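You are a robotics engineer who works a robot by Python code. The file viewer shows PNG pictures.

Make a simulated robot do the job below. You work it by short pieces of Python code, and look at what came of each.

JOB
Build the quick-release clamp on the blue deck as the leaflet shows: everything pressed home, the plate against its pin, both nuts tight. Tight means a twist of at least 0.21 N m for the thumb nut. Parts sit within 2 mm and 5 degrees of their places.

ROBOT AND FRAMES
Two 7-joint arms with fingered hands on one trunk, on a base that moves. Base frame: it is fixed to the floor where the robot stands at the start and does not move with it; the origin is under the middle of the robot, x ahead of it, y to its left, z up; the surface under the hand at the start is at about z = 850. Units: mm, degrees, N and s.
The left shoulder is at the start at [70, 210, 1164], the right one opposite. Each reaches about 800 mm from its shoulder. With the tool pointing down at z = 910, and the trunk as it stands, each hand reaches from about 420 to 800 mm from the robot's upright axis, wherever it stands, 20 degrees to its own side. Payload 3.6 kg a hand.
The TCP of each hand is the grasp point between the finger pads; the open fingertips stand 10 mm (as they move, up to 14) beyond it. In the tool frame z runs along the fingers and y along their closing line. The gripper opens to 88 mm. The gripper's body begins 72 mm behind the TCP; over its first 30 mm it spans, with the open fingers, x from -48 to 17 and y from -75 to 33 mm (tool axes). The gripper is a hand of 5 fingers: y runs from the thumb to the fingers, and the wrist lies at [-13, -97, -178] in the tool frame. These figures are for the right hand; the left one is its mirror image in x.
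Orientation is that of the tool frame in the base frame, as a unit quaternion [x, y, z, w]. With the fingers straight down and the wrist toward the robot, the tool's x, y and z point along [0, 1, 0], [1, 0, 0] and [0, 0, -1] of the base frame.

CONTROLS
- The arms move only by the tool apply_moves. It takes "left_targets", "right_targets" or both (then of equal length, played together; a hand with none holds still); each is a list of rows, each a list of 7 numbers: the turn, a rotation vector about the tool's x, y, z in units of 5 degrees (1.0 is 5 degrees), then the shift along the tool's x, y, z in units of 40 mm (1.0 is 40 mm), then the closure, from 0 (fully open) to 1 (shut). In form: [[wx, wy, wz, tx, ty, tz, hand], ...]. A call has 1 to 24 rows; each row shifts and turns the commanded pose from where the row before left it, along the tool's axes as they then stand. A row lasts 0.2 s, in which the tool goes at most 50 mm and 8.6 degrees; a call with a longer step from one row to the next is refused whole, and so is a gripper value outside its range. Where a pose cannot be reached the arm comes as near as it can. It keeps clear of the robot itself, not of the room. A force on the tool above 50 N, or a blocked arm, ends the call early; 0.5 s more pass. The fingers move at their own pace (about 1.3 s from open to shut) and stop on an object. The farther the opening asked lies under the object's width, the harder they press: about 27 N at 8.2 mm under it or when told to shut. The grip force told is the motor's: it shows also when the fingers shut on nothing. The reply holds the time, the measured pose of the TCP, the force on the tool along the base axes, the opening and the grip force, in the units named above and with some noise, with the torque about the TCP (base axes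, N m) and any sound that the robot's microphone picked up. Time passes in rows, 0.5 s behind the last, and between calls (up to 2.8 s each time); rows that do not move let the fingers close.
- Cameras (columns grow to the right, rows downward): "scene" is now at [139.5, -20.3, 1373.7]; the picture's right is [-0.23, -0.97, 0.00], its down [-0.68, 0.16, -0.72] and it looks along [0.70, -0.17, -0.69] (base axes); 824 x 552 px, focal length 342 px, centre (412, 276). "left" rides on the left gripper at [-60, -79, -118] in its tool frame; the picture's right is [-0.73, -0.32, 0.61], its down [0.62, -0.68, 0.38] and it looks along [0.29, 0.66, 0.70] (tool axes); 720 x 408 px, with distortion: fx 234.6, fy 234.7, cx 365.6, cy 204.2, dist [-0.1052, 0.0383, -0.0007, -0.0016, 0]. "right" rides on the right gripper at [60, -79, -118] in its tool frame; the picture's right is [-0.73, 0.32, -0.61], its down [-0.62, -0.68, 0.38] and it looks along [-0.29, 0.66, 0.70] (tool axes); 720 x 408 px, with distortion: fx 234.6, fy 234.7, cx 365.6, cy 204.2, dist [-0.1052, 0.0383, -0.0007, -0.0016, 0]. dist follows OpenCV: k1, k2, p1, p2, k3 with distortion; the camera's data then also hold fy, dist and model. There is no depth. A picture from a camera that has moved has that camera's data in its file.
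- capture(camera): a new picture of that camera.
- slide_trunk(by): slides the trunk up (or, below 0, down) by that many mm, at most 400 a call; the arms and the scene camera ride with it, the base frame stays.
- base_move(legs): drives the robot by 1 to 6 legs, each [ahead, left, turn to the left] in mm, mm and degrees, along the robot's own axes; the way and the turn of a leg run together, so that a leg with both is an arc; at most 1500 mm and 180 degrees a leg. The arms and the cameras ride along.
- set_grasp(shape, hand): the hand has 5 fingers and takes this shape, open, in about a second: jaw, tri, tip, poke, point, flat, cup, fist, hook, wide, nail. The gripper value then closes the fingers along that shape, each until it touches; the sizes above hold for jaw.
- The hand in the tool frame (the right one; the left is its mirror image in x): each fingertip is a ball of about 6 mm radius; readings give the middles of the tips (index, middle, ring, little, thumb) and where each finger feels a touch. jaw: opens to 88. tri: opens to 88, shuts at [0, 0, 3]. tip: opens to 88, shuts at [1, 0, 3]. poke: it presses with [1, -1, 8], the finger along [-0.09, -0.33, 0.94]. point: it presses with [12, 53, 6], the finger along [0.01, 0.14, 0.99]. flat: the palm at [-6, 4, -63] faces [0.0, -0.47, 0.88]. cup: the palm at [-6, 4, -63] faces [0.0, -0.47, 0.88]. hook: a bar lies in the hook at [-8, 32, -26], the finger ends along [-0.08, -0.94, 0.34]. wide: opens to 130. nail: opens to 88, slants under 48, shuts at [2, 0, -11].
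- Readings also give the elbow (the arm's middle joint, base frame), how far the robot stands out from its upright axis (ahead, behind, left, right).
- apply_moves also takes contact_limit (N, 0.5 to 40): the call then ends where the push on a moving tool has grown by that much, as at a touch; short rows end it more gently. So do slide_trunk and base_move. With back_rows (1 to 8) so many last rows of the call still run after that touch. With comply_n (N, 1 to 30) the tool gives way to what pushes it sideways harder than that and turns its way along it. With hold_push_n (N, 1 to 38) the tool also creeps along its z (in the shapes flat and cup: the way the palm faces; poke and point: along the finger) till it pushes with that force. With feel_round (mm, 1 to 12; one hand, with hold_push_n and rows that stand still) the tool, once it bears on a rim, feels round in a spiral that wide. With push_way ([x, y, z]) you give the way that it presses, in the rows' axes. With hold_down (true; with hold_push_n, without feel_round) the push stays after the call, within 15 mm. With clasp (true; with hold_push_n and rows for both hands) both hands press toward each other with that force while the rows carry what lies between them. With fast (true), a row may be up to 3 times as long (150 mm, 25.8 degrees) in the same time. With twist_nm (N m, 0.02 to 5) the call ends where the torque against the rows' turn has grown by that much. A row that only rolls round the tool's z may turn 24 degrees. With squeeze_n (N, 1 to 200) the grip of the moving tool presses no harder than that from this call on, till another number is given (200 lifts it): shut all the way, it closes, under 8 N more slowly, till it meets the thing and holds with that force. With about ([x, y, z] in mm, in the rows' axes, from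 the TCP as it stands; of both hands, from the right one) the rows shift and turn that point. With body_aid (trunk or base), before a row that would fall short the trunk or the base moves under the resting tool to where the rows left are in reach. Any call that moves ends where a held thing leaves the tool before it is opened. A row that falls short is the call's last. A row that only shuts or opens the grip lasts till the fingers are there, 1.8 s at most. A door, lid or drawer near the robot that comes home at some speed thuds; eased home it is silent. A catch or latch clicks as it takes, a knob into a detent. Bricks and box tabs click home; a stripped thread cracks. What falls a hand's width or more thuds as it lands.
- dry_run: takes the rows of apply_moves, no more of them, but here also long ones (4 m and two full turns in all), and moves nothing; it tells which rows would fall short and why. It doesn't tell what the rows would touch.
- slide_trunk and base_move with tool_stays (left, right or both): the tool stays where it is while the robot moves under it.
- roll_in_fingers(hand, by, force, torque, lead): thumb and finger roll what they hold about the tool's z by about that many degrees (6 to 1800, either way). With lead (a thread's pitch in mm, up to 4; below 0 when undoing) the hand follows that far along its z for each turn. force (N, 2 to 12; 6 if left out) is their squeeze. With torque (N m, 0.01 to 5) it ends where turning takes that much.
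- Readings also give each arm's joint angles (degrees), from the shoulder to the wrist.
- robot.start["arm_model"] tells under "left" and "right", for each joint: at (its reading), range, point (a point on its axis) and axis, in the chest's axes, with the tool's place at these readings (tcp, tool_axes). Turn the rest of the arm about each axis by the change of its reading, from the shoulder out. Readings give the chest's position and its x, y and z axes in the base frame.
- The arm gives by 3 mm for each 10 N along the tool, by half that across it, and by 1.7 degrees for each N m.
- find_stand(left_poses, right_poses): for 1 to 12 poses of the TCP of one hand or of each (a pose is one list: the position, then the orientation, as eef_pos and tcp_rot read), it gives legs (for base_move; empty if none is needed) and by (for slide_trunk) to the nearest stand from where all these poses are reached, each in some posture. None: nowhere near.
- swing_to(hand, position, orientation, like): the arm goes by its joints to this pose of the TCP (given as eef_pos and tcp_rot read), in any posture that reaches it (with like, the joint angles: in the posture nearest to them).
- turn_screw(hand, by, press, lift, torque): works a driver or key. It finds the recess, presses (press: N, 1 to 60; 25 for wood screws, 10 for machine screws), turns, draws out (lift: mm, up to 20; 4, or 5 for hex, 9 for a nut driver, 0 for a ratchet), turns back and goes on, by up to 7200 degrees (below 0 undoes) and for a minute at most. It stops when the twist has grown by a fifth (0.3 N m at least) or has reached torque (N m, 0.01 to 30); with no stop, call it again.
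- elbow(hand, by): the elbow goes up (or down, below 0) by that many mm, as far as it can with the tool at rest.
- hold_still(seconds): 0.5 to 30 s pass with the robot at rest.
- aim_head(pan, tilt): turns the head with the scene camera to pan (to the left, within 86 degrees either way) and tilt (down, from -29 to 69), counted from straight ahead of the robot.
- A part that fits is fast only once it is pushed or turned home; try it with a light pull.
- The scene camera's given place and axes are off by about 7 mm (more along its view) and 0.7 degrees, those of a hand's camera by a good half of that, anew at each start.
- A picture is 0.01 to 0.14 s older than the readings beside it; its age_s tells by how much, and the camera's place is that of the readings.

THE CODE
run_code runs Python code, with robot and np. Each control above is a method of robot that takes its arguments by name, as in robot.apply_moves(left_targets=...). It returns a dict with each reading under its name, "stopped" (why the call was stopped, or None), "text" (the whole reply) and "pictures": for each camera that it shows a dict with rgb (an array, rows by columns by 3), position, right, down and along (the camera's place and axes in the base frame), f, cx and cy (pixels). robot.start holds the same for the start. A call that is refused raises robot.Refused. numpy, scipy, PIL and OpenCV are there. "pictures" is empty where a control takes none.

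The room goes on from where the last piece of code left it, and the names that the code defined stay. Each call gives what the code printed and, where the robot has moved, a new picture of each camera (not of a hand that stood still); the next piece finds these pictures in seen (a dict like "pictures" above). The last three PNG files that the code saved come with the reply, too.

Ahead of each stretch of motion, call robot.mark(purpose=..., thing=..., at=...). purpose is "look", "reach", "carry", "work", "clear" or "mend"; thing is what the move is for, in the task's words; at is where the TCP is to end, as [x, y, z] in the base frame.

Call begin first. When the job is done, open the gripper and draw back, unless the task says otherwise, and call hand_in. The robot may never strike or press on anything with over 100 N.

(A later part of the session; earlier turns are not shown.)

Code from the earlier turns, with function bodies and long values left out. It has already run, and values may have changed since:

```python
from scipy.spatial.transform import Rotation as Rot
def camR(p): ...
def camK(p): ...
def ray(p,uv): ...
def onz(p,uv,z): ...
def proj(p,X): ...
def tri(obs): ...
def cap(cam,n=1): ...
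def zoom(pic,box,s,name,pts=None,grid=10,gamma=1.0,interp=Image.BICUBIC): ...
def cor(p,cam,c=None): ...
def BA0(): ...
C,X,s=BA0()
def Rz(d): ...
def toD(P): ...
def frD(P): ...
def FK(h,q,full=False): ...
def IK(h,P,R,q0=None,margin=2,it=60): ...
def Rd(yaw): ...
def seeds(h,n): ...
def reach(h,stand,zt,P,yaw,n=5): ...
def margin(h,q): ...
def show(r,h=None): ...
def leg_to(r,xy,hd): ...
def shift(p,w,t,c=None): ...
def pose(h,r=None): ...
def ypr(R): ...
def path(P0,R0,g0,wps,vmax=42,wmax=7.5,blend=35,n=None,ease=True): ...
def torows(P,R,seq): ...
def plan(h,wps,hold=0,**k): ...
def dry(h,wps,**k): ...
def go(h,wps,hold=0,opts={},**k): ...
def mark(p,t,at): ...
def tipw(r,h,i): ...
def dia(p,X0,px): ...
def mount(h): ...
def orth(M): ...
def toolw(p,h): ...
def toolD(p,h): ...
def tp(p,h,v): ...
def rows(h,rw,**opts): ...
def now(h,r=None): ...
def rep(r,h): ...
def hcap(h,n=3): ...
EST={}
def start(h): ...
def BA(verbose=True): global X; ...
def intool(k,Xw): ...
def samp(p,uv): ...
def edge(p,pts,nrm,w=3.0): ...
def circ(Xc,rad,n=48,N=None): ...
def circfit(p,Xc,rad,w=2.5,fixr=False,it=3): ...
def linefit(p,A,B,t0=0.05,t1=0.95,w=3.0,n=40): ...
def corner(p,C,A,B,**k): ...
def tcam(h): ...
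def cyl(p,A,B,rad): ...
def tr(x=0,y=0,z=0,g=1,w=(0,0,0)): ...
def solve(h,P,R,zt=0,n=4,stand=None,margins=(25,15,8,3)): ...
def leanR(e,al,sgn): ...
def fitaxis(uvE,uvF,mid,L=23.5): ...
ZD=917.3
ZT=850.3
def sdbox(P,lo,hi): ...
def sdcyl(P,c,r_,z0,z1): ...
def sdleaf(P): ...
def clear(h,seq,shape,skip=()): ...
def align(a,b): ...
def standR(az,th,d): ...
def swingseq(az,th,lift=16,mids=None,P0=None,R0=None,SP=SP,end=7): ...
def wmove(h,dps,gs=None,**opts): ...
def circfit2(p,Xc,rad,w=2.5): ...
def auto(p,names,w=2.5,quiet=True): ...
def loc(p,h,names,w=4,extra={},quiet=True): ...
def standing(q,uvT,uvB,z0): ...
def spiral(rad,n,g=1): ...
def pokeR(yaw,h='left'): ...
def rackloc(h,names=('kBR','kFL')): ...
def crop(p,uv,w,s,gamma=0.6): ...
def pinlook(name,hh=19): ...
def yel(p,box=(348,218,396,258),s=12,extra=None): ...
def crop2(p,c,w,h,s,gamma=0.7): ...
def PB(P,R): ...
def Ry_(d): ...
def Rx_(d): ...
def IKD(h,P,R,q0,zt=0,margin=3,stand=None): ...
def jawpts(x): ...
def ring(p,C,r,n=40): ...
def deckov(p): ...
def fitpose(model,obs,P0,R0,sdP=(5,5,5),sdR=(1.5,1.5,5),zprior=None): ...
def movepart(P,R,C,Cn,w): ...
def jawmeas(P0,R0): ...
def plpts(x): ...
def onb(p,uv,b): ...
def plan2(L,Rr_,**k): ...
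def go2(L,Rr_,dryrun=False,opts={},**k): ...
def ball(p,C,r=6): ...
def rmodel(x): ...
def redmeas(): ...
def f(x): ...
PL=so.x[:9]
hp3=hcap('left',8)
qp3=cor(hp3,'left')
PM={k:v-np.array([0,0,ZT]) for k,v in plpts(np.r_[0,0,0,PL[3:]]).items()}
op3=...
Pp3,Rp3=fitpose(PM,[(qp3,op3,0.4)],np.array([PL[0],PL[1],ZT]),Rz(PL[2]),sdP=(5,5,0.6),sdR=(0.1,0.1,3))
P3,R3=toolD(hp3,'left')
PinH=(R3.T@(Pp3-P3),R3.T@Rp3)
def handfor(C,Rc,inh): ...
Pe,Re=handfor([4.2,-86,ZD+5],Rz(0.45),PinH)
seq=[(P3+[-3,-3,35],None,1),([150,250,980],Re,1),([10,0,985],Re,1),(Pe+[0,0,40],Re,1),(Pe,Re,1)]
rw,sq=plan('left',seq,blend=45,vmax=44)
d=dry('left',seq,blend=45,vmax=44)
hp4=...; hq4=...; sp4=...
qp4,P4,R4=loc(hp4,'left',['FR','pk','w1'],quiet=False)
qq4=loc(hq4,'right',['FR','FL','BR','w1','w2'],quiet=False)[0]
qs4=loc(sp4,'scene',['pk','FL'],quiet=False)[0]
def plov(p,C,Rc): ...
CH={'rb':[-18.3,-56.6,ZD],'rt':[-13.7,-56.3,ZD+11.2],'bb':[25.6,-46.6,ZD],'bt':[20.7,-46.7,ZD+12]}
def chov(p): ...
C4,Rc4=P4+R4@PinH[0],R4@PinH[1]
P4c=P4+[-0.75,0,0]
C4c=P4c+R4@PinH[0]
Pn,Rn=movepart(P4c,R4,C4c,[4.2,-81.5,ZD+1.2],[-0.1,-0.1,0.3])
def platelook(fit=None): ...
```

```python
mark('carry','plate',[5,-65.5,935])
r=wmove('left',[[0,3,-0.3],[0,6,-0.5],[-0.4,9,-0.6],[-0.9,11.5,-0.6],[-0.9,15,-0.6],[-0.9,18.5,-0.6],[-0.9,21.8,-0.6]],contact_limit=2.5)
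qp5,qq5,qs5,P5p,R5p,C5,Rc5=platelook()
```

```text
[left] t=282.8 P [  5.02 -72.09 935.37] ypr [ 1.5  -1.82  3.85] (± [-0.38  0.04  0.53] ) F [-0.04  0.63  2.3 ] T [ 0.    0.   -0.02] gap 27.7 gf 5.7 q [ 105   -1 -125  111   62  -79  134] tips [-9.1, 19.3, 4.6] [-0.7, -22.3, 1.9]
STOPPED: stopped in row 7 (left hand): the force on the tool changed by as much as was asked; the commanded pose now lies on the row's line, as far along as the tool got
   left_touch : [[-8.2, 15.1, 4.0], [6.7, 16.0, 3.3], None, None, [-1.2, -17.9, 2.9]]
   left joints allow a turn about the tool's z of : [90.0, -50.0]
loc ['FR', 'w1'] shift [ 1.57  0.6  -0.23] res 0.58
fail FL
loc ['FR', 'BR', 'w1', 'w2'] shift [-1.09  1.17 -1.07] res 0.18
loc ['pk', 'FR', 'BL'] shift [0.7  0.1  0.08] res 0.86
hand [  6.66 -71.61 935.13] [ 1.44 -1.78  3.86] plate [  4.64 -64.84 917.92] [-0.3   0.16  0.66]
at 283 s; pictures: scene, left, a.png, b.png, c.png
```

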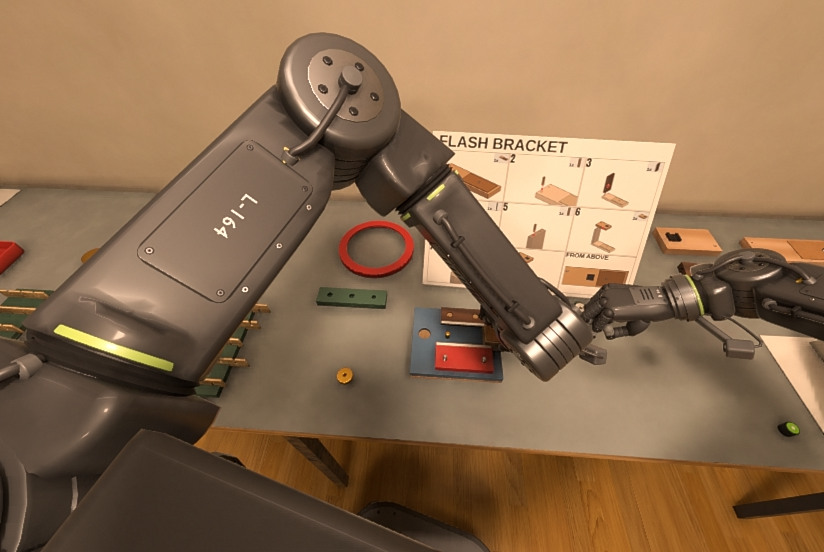

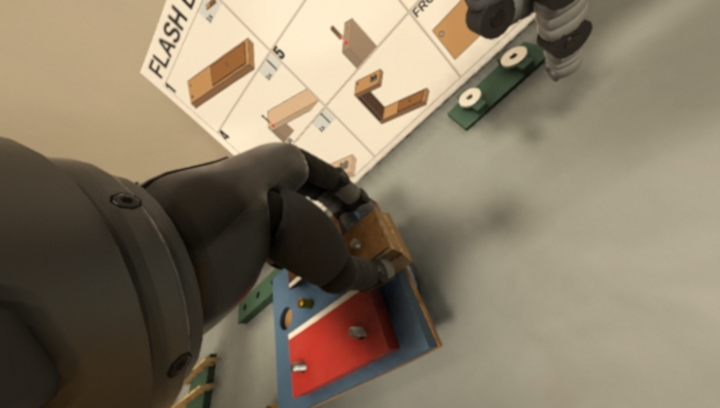

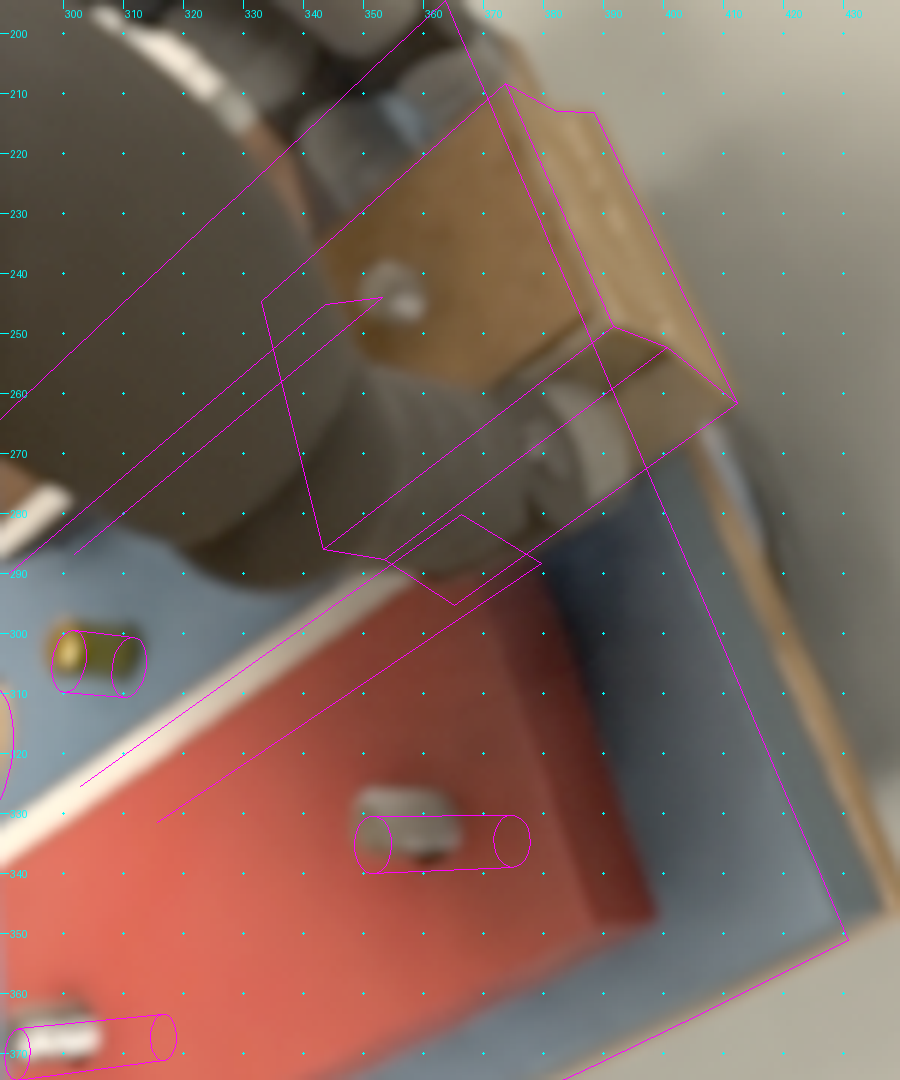

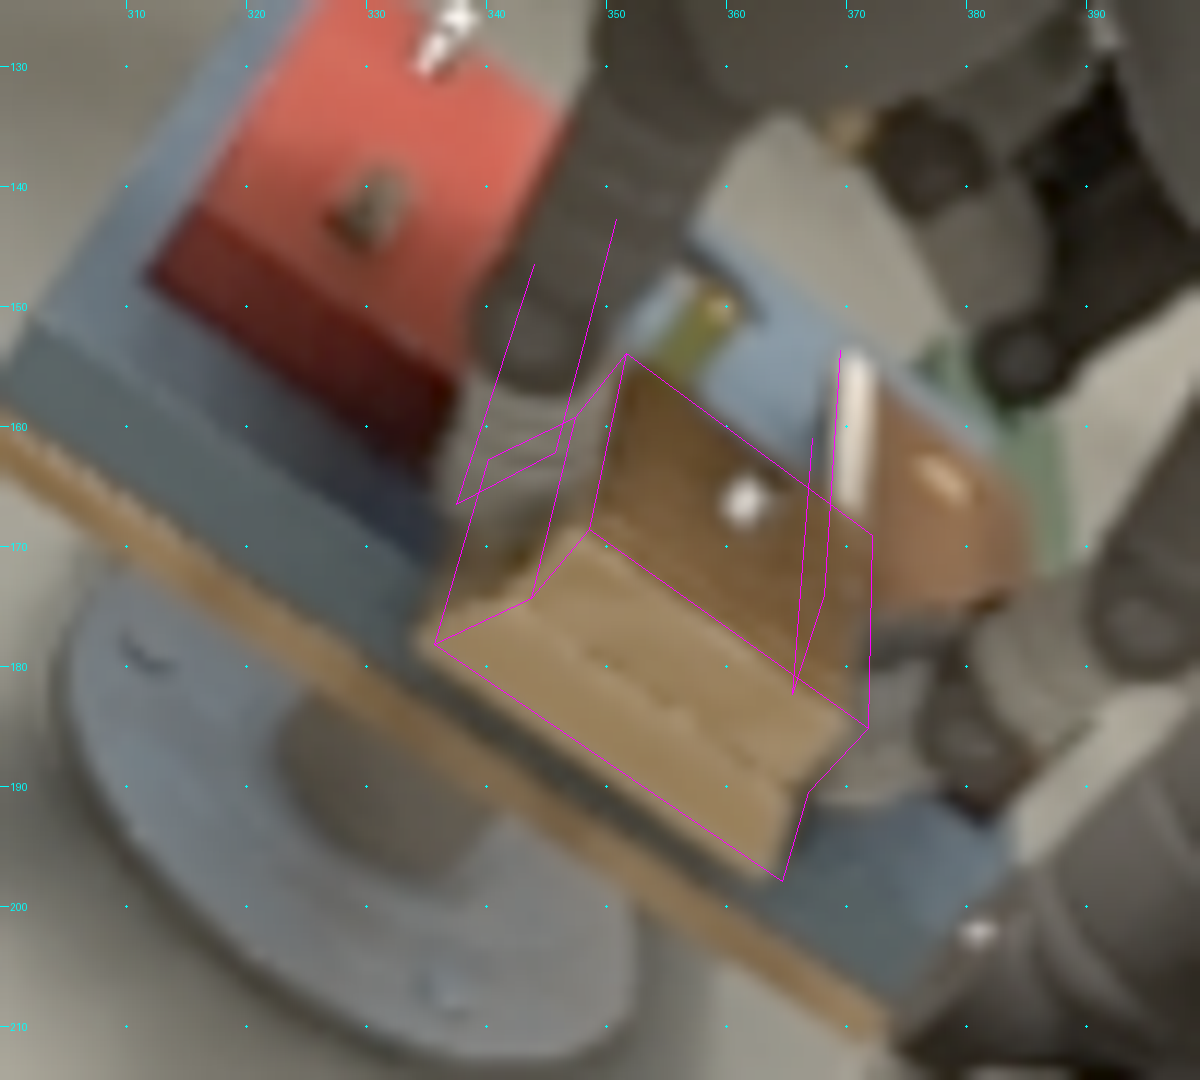

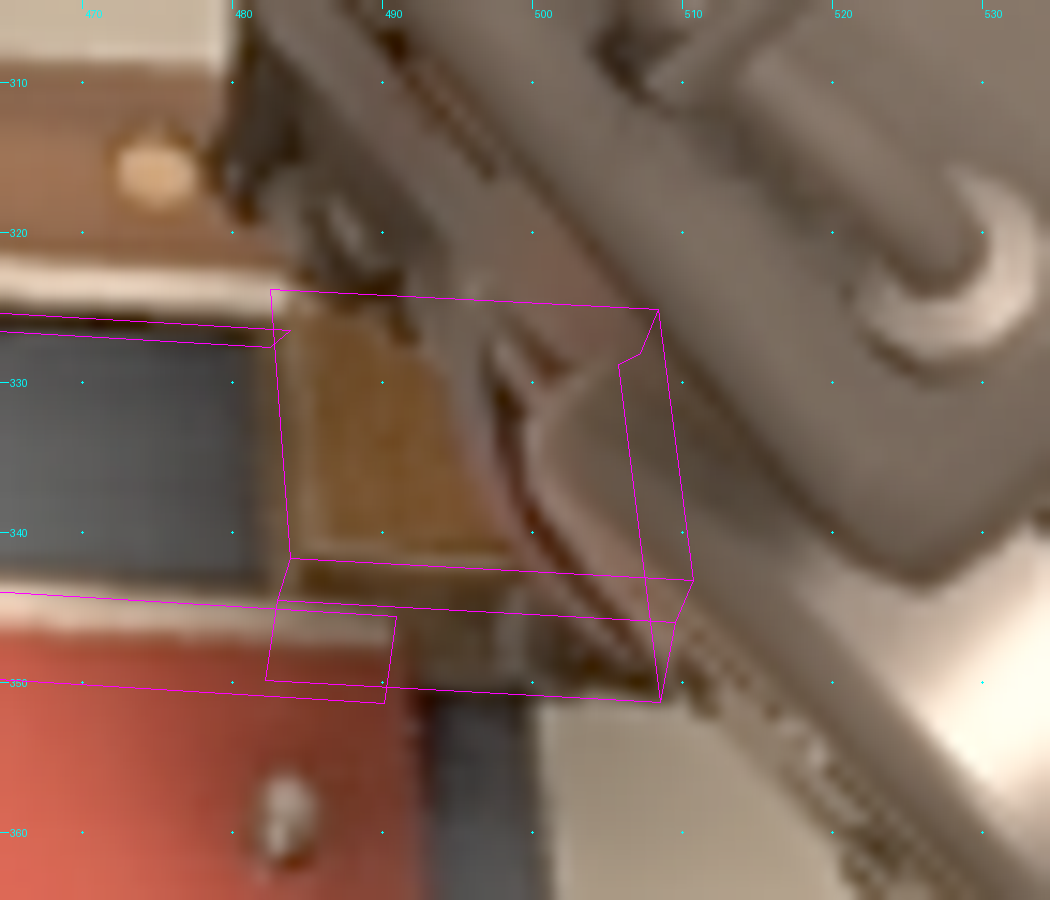

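```python
r=wmove('left',[[0,0.5,0.6],[0,3.2,0.6],[0,6,0.6]],contact_limit=3.5)
qp5,qq5,qs5,P5p,R5p,C5,Rc5=platelook()
```

```text
[left] t=283.9 P [  4.75 -67.36 935.43] ypr [ 1.4  -1.87  3.67] (± [ 0.22 -0.68  0.47] ) F [ 0.22 -1.1   2.  ] T [0.01 0.   0.01] gap 27.7 gf 5.6 q [ 107   -1 -126  112   62  -78  135] tips [-9.1, 19.3, 4.6] [-0.7, -22.3, 1.9]
   left_touch : [[-7.9, 14.6, 3.7], [6.7, 15.9, 2.7], None, None, [-1.1, -17.2, 3.3]]
   left joints allow a turn about the tool's z of : [80.0, -60.0]
loc ['FR', 'w1'] shift [ 1.75  0.64 -0.57] res 0.47
loc ['FR', 'FL', 'BR', 'w1', 'w2'] shift [-1.39  1.06 -0.25] res 0.37
loc ['pk', 'FR', 'BL'] shift [0.53 0.02 0.04] res 0.81
hand [  6.54 -66.81 934.83] [ 1.31 -1.85  3.71] plate [  4.56 -60.07 917.61] [-0.45  0.09  0.52]
at 284 s; pictures: scene, left, a.png, b.png, c.png
```

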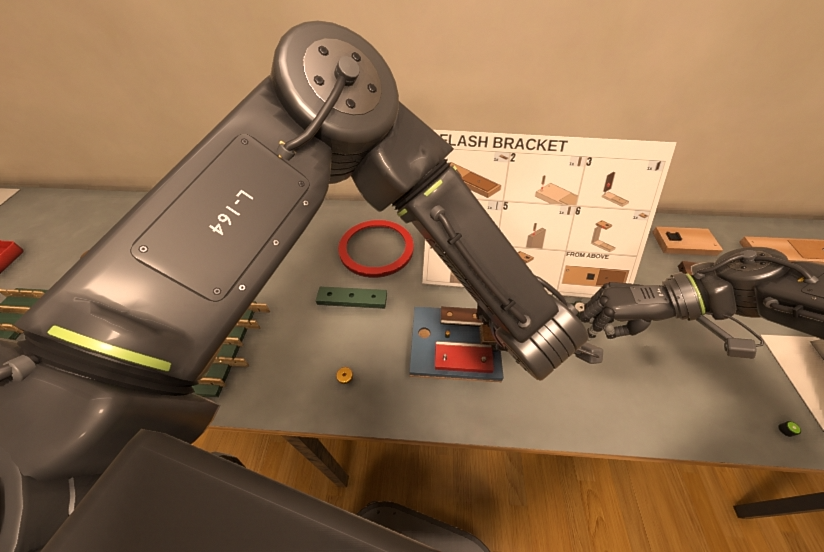

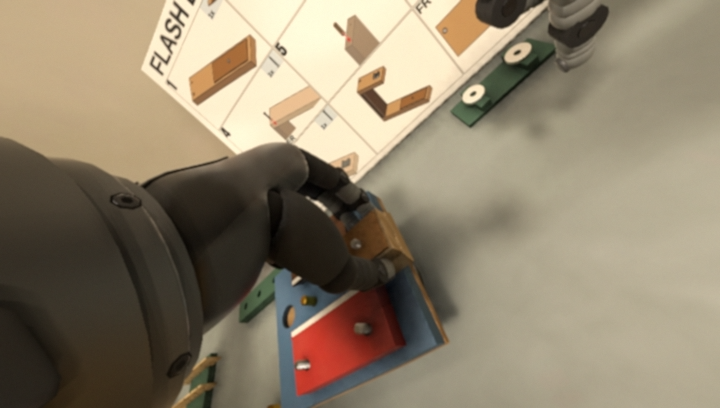

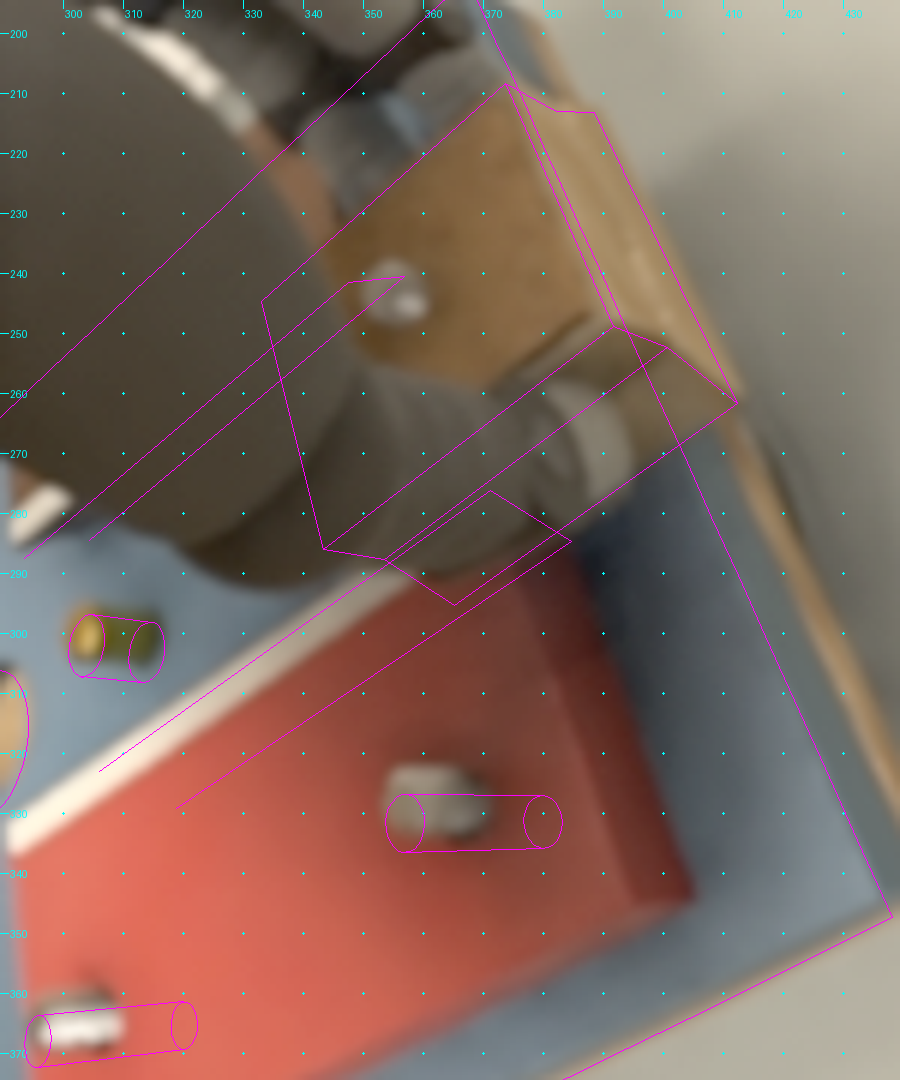

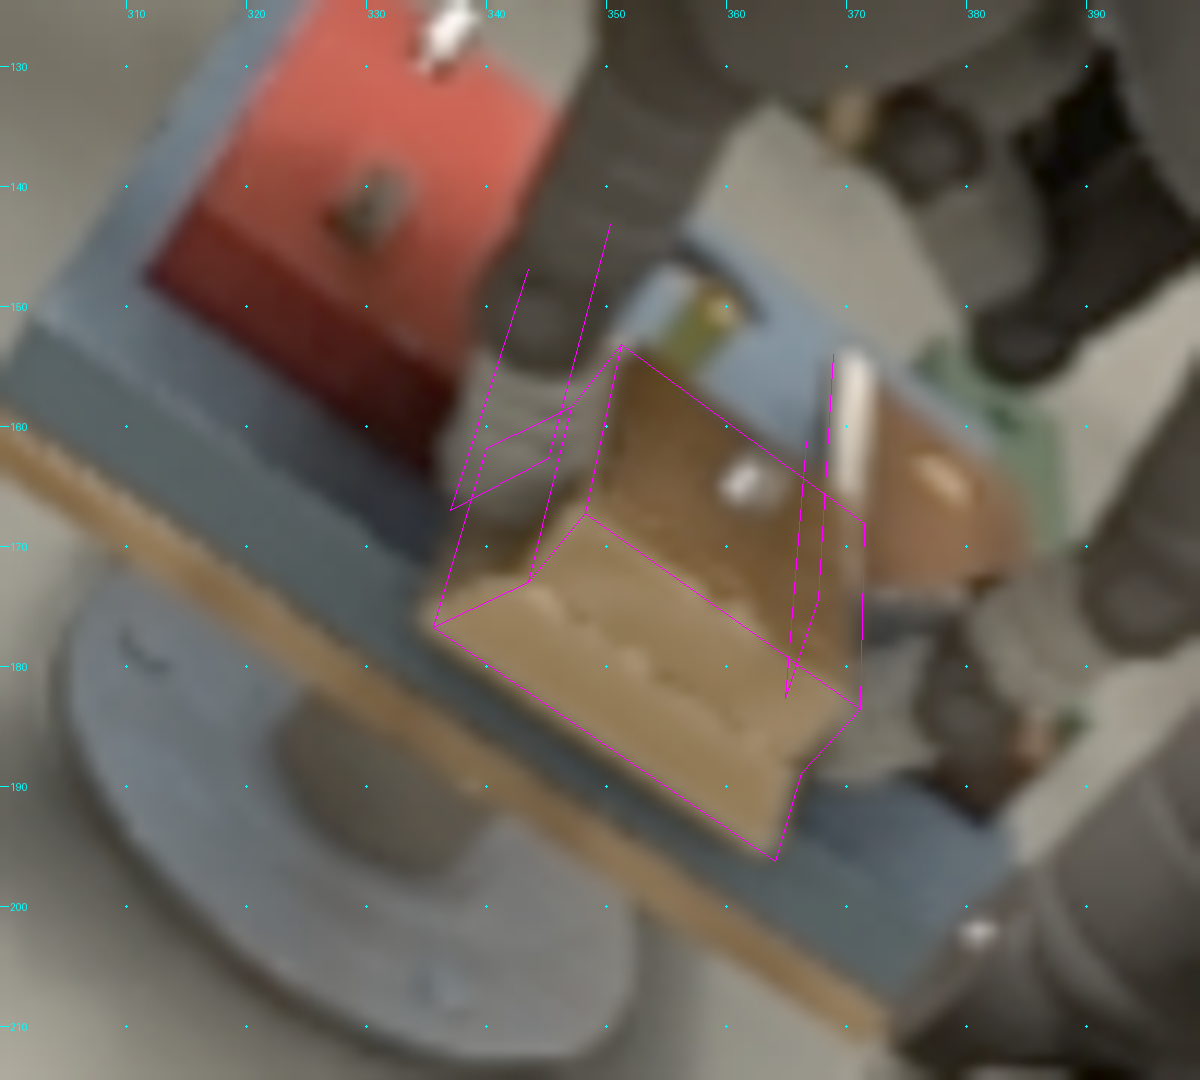

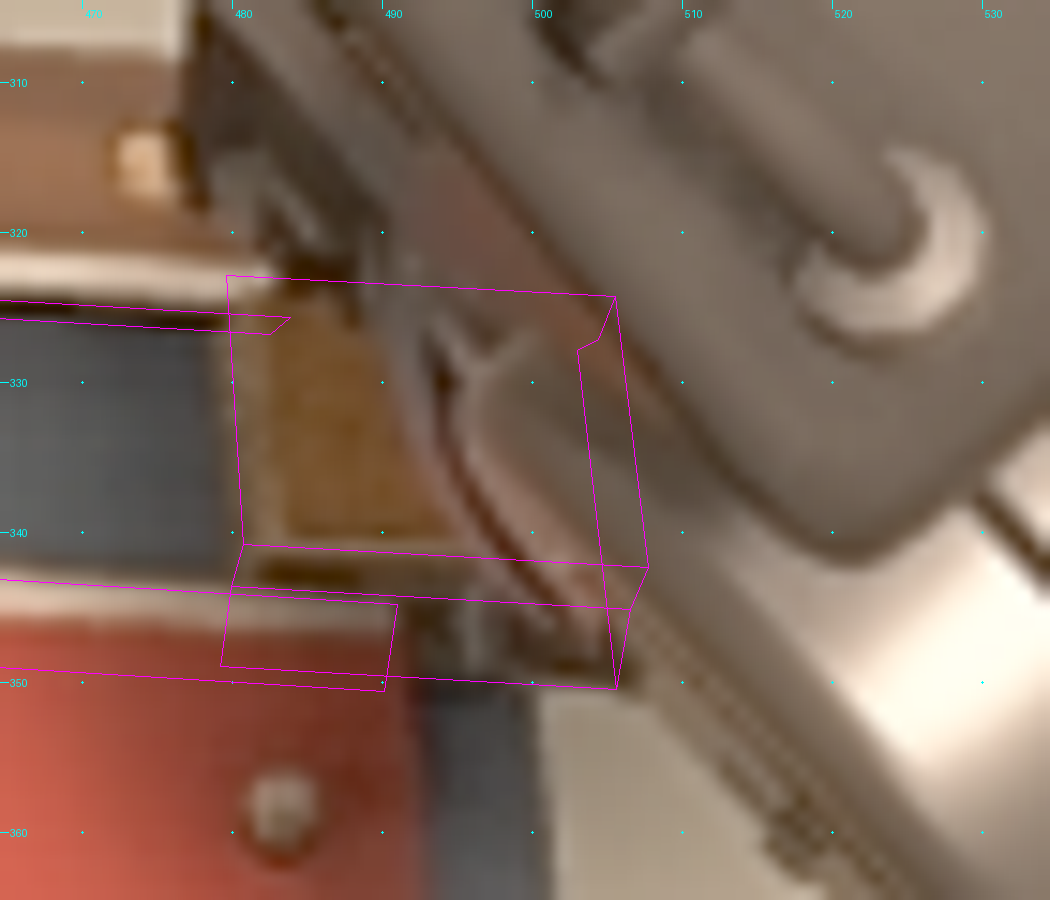

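```python
Rpush=Rz(8)@pokeR(80,'right')@Rx_(-8); TIPr=np.array([2.6,0.3,2.5]); print(ypr(Rpush))
N1=toD(X['n1'])
Rn1=Rd(-88)
for P_ in ([N1[0],N1[1],905],[N1[0],N1[1],862],[-42.8,18.4,945],[-42.4,-41.6,945]):
    m,qq_,d=solve('left',P_,Rn1,zt=55); print(m,None if qq_ is None else np.round(qq_),round(d))
for b in (-95,-38):
    m,qq_,d=solve('right',np.array([3.6,b,926.5])-Rpush@TIPr,Rpush,zt=55); print(m,None if qq_ is None else np.round(qq_),round(d))
mark('clear','plate',[5,-67,975])
r=rows('left',[tr(z=-0.5,g=0.56),tr(g=0.54)])
P,R=now('left')
L=[(P+[0,0,45],None,0.54),([-10,40,1000],Rd(-35),0.54),([N1[0],N1[1],960],Rn1,0.52),([N1[0],N1[1],915],Rn1,0.52)]
Rw=[(np.array([3.6,-150,940])-Rpush@TIPr,Rpush,0),(np.array([3.6,-95,927])-Rpush@TIPr,Rpush,0)]
d,sl,sr=go2(L,Rw,dryrun=True,blend=30,wmax=8); clear('left',sl,'tri')
print(np.round([np.r_[a[0],b[0]] for a,b in zip(sl,sr)]))
```

```text
[ 86.22 -27.22   5.81]
8 [ 106.   82. -139.  134.   88.  -31.  -32.] 289
15 [  91.   78. -132.  129.   83.  -25.  -32.] 311
8 [ 114.   36. -139.  130.   56.  -17.   37.] 307
15 [ 110.   26. -132.  123.   57.  -20.   43.] 337
25 [  87.   38. -119.   88.   -9.   48.   76.] 473
25 [  86.   32. -118.   90.   -9.   40.   79.] 464
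[left] t=285.7 P [  5.81 -67.32 935.87] ypr [ 1.43 -1.86  3.75] (± [-0.44 -0.66 -0.07] ) F [-0.13  0.06  1.  ] T [-0.02 -0.03 -0.02] gap 39.0 gf 0.1 q [ 107   -1 -126  112   62  -78  134] tips [-7.8, 25.7, 4.4] [-0.7, -27.0, 2.5]
   left joints allow a turn about the tool's z of : [80.0, -60.0]
15 left hand would fall short: row 9 (row 9: joint 4 at its end (1 is at the shoulder); short by 13.0 mm and 4.0 degrees; another posture of the arm reaches the last pose; with body_aid the robot looks for a place from which the rows are in reach)
left fingertips at the last pose, as now bent (base frame): [[827.0, 234.0, 912.0], [841.0, 229.0, 912.0], [865.0, 254.0, 963.0], [874.0, 252.0, 969.0], [853.0, 281.0, 913.0]]
right fingertips at the last pose, as now bent (base frame): [[794.0, -23.0, 927.0], [798.0, -49.0, 961.0], [808.0, -60.0, 965.0], [816.0, -67.0, 969.0], [785.0, -42.0, 959.0]]
clearance {}
[[   6.  -67.  958.    4. -203.  950.]
 [   4.  -58.  982.    4. -195.  949.]
 [   1.  -35.  987.    4. -187.  947.]
 [  -2.  -13.  991.    5. -179.  946.]
 [  -5.    9.  994.    5. -171.  945.]
 [  -9.   31.  998.    6. -163.  943.]
 [ -14.   53.  996.    6. -155.  942.]
 [ -20.   74.  991.    6. -147.  940.]
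 [ -27.   95.  985.    6. -140.  939.]
 [ -33.  116.  979.    6. -132.  937.]
 [ -40.  137.  973.    6. -124.  935.]
 [ -46.  158.  968.    6. -116.  933.]
 [ -52.  178.  961.    6. -108.  932.]
 [ -54.  186.  933.    6. -100.  930.]
 [ -54.  186.  915.    6.  -96.  929.]]
at 286 s; pictures: scene, left
```

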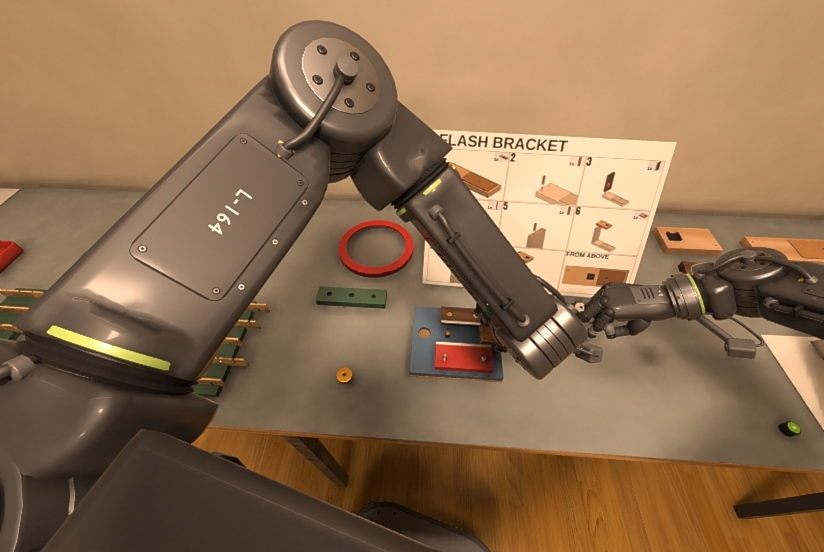

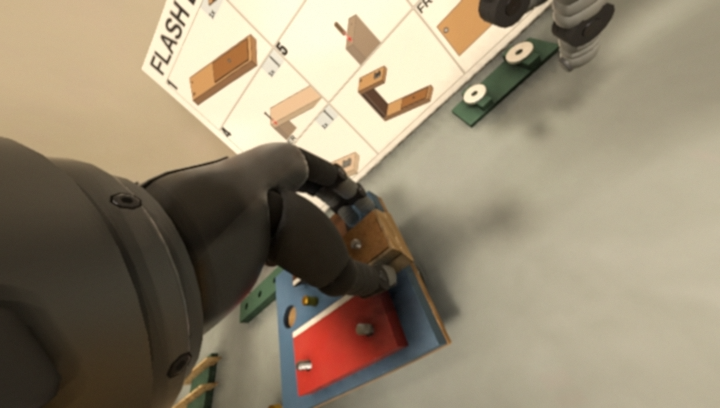

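```python
L=[(P+[0,0,42],None,0.54),([10,30,985],Rd(-70),0.54),([N1[0]+20,N1[1]-25,955],Rn1,0.52),([N1[0],N1[1],912],Rn1,0.52)]
d,sl,sr=go2(L,Rw,dryrun=True,blend=30,wmax=8); clear('left',sl,'tri')
if 'every row' in d['text']:
    mark('reach','plate',np.array([3.6,-95,927])-Rpush@TIPr)
    r=go2(L,Rw,blend=30,wmax=8); print(toD(r['left_elbow']),toD(r['right_elbow']))
    h=hcap('right',8); P,R=toolD(h,'right'); print('tip',P+R@h['tips'][0])
```

```text
16 every row is in reach
left fingertips at the last pose, as now bent (base frame): [[828.0, 234.0, 909.0], [842.0, 229.0, 909.0], [866.0, 255.0, 960.0], [874.0, 252.0, 966.0], [853.0, 282.0, 910.0]]
right fingertips at the last pose, as now bent (base frame): [[794.0, -23.0, 927.0], [797.0, -49.0, 962.0], [808.0, -60.0, 965.0], [816.0, -67.0, 969.0], [785.0, -42.0, 959.0]]
clearance {}
[left] t=290.2 P [-53.74 185.69 912.5 ] ypr [-88.07   0.06   0.15] (± [-0.54  0.63  0.7 ] ) F [ 0.13 -0.06 -0.8 ] T [0.   0.   0.01] gap 40.5 gf 0.0 q [ 102   83 -134  135   87  -33  -32] tips [-8.2, 27.1, 4.0] [-0.7, -27.0, 2.5]
[right] t=290.2 P [  4.65 -94.83 928.6 ] ypr [ 86.37 -26.86   5.95] (± [-0.44 -0.02  0.8 ] ) F [0.28 0.65 0.2 ] T [0.01 0.02 0.  ] gap 0.0 gf 0.1 q [  88   37 -121   88   -8   47   75] tips [2.8, 0.7, 2.5] [5.6, -3.1, -34.6]
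   left joints allow a turn about the tool's z of : [210.0, -30.0]
   right joints allow a turn about the tool's z of : [250.0, -50.0]
[-165.2   523.91 1214.3 ] [-187.97 -391.87 1201.2 ]
tip [  1.72 -93.03 926.95]
at 290 s; pictures: scene, right, left
```

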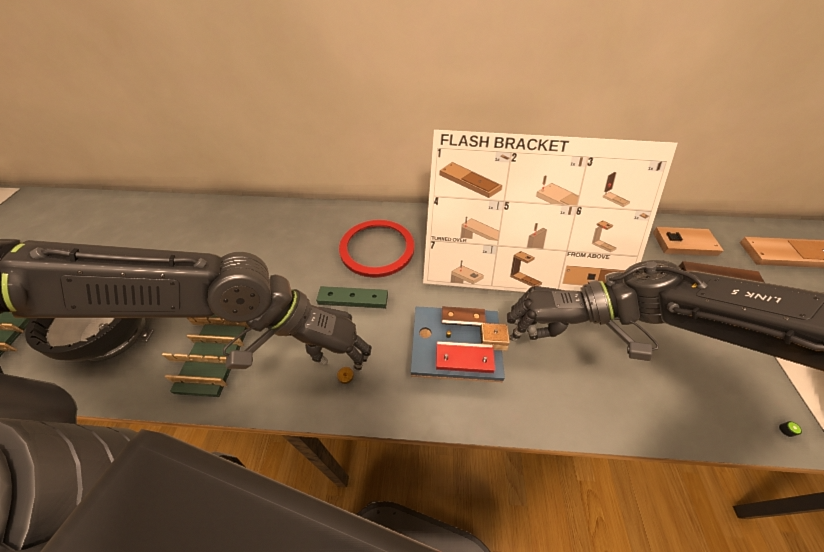

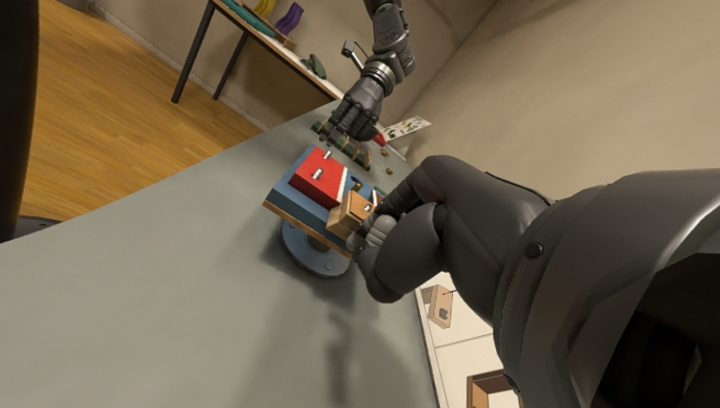

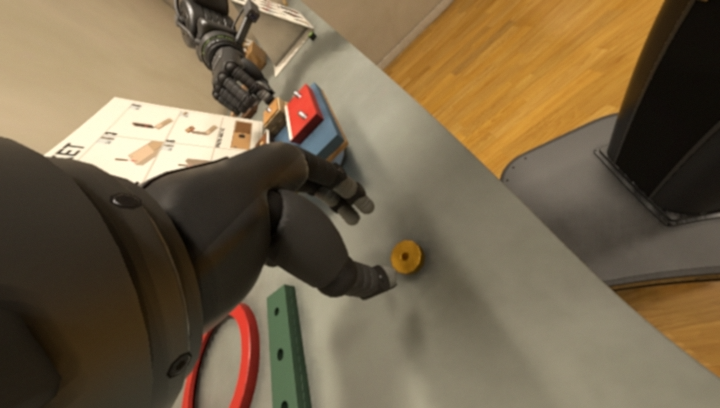

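```python
mark('work','plate',[5.5,-40,928.5])
r=wmove('right',[[1.3,4,0]]+[[1.3-0.008*k*5,4+5*k,0] for k in range(1,12)],contact_limit=7)
h=hcap('right',8); P,R=toolD(h,'right'); print('tip',P+R@h['tips'][0])
s=cap('scene',8); qs=loc(s,'scene',['pk','FL','BL','w1'])[0]
zoom(qs,(410,300,510,385),11,'a.png',gamma=0.7,pts=plov(qs,np.array([3.3,-11.2,ZD]),Rz(0.45)))
zoom(cor(h,'right'),(290,150,400,260),10,'b.png',gamma=0.7)
```

```text
[right] t=293.2 P [  7.34 -36.78 929.41] ypr [ 86.33 -26.88   5.99] (± [-1.05 -0.23  0.89] ) F [ 1.23 -1.98  1.1 ] T [-0.    0.01  0.02] gap 0.0 gf 0.1 q [  87   31 -120   90   -7   40   78] tips [3.3, -3.1, 0.9] [5.6, -3.1, -34.6]
   right_touch : [[5.4, 4.0, 3.1], None, None, None, None]
   right joints allow a turn about the tool's z of : [240.0, -80.0]
tip [  3.81 -39.07 927.51]
skip w1 0.1176781685699588 16.483222201403912
loc ['pk', 'FL', 'BL', 'w1'] shift [-0.01  0.07  0.24] res 0.60
at 293 s; pictures: scene, right, a.png, b.png
```

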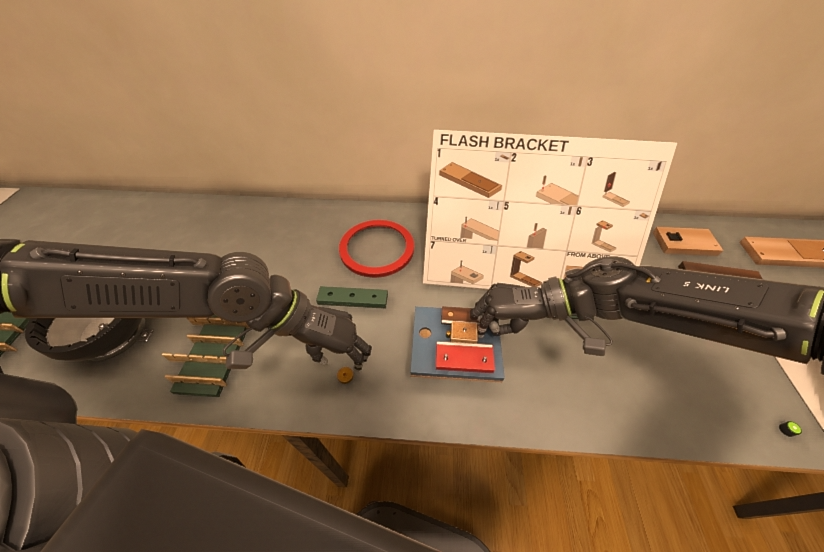

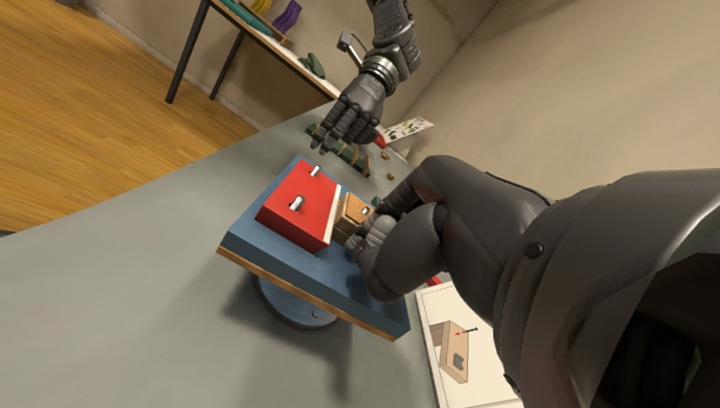

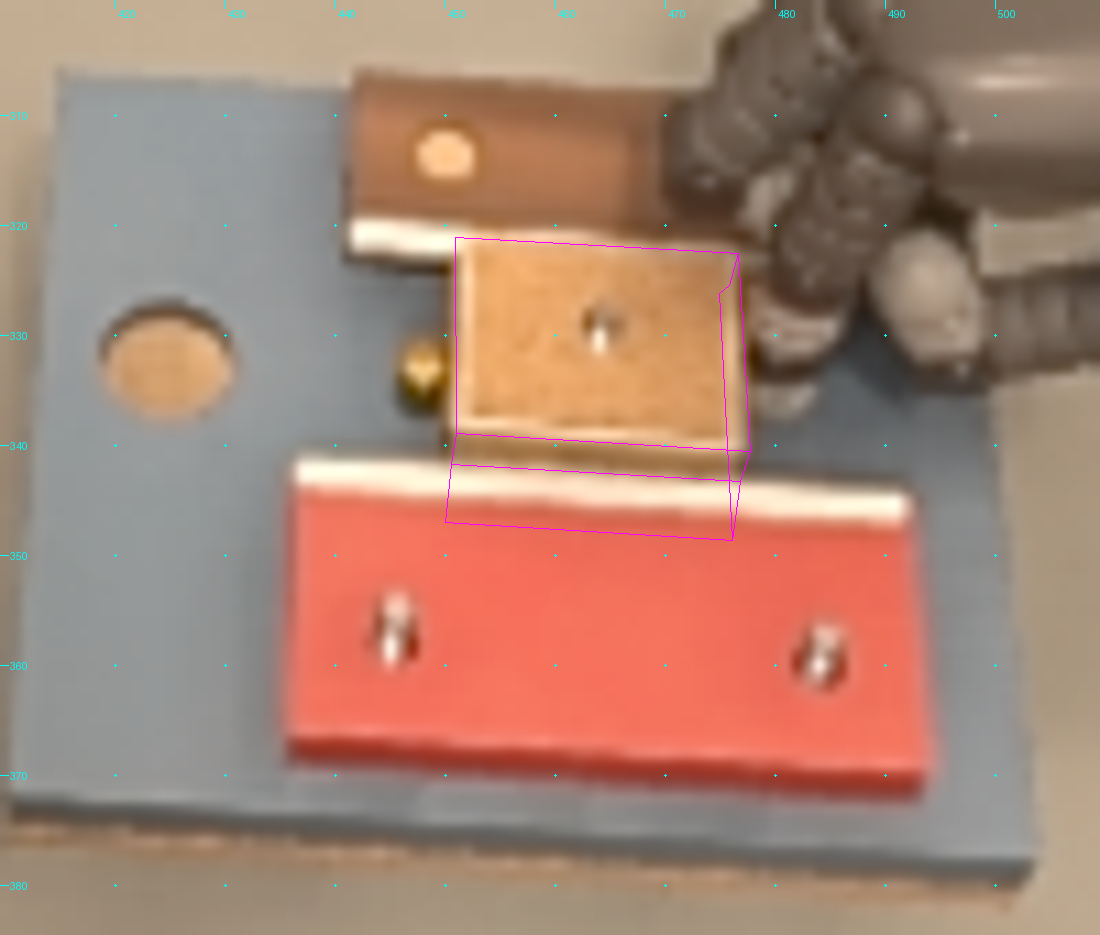

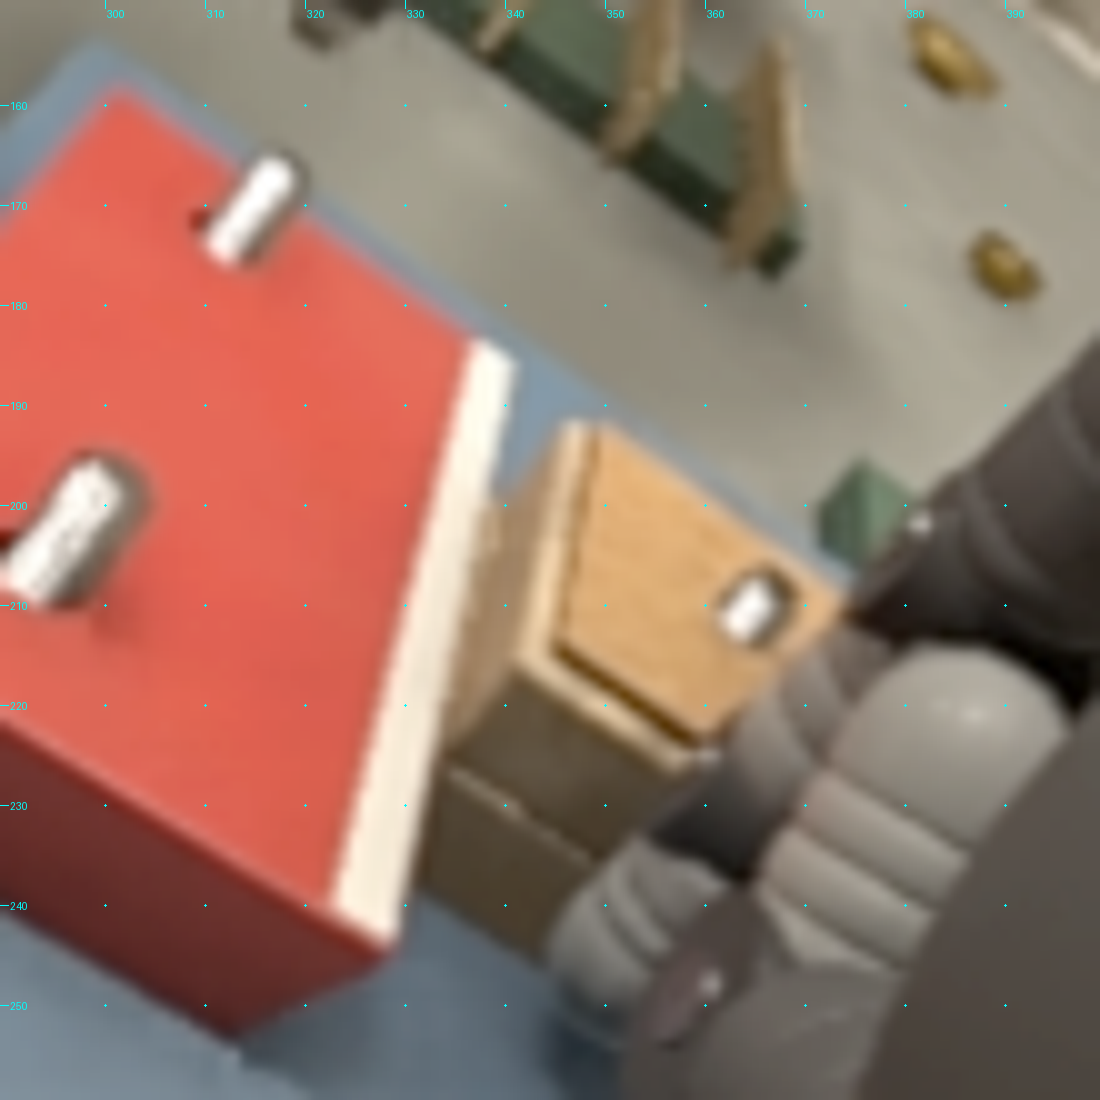

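```python
zoom(qq4,(365,305,430,407),10,'a.png',gamma=0.9,pts=[ring(qq4,X['w1'],11.2),ring(qq4,X['w2'],11.2)])
zoom(qp5,(440,35,560,135),9,'b.png',gamma=0.9)
hn1=hcap('left',8); qn1=cor(hn1,'left'); zoom(qn1,(380,232,432,284),18,'c.png',gamma=0.8,pts=[proj(qn1,X['n1'])])
print(toD(X['w1']),toD(X['w2']))
```

```text
[ 114.94 -198.74  866.26] [ 115.74 -250.72  865.97]
at 293 s; pictures: a.png, b.png, c.png
```

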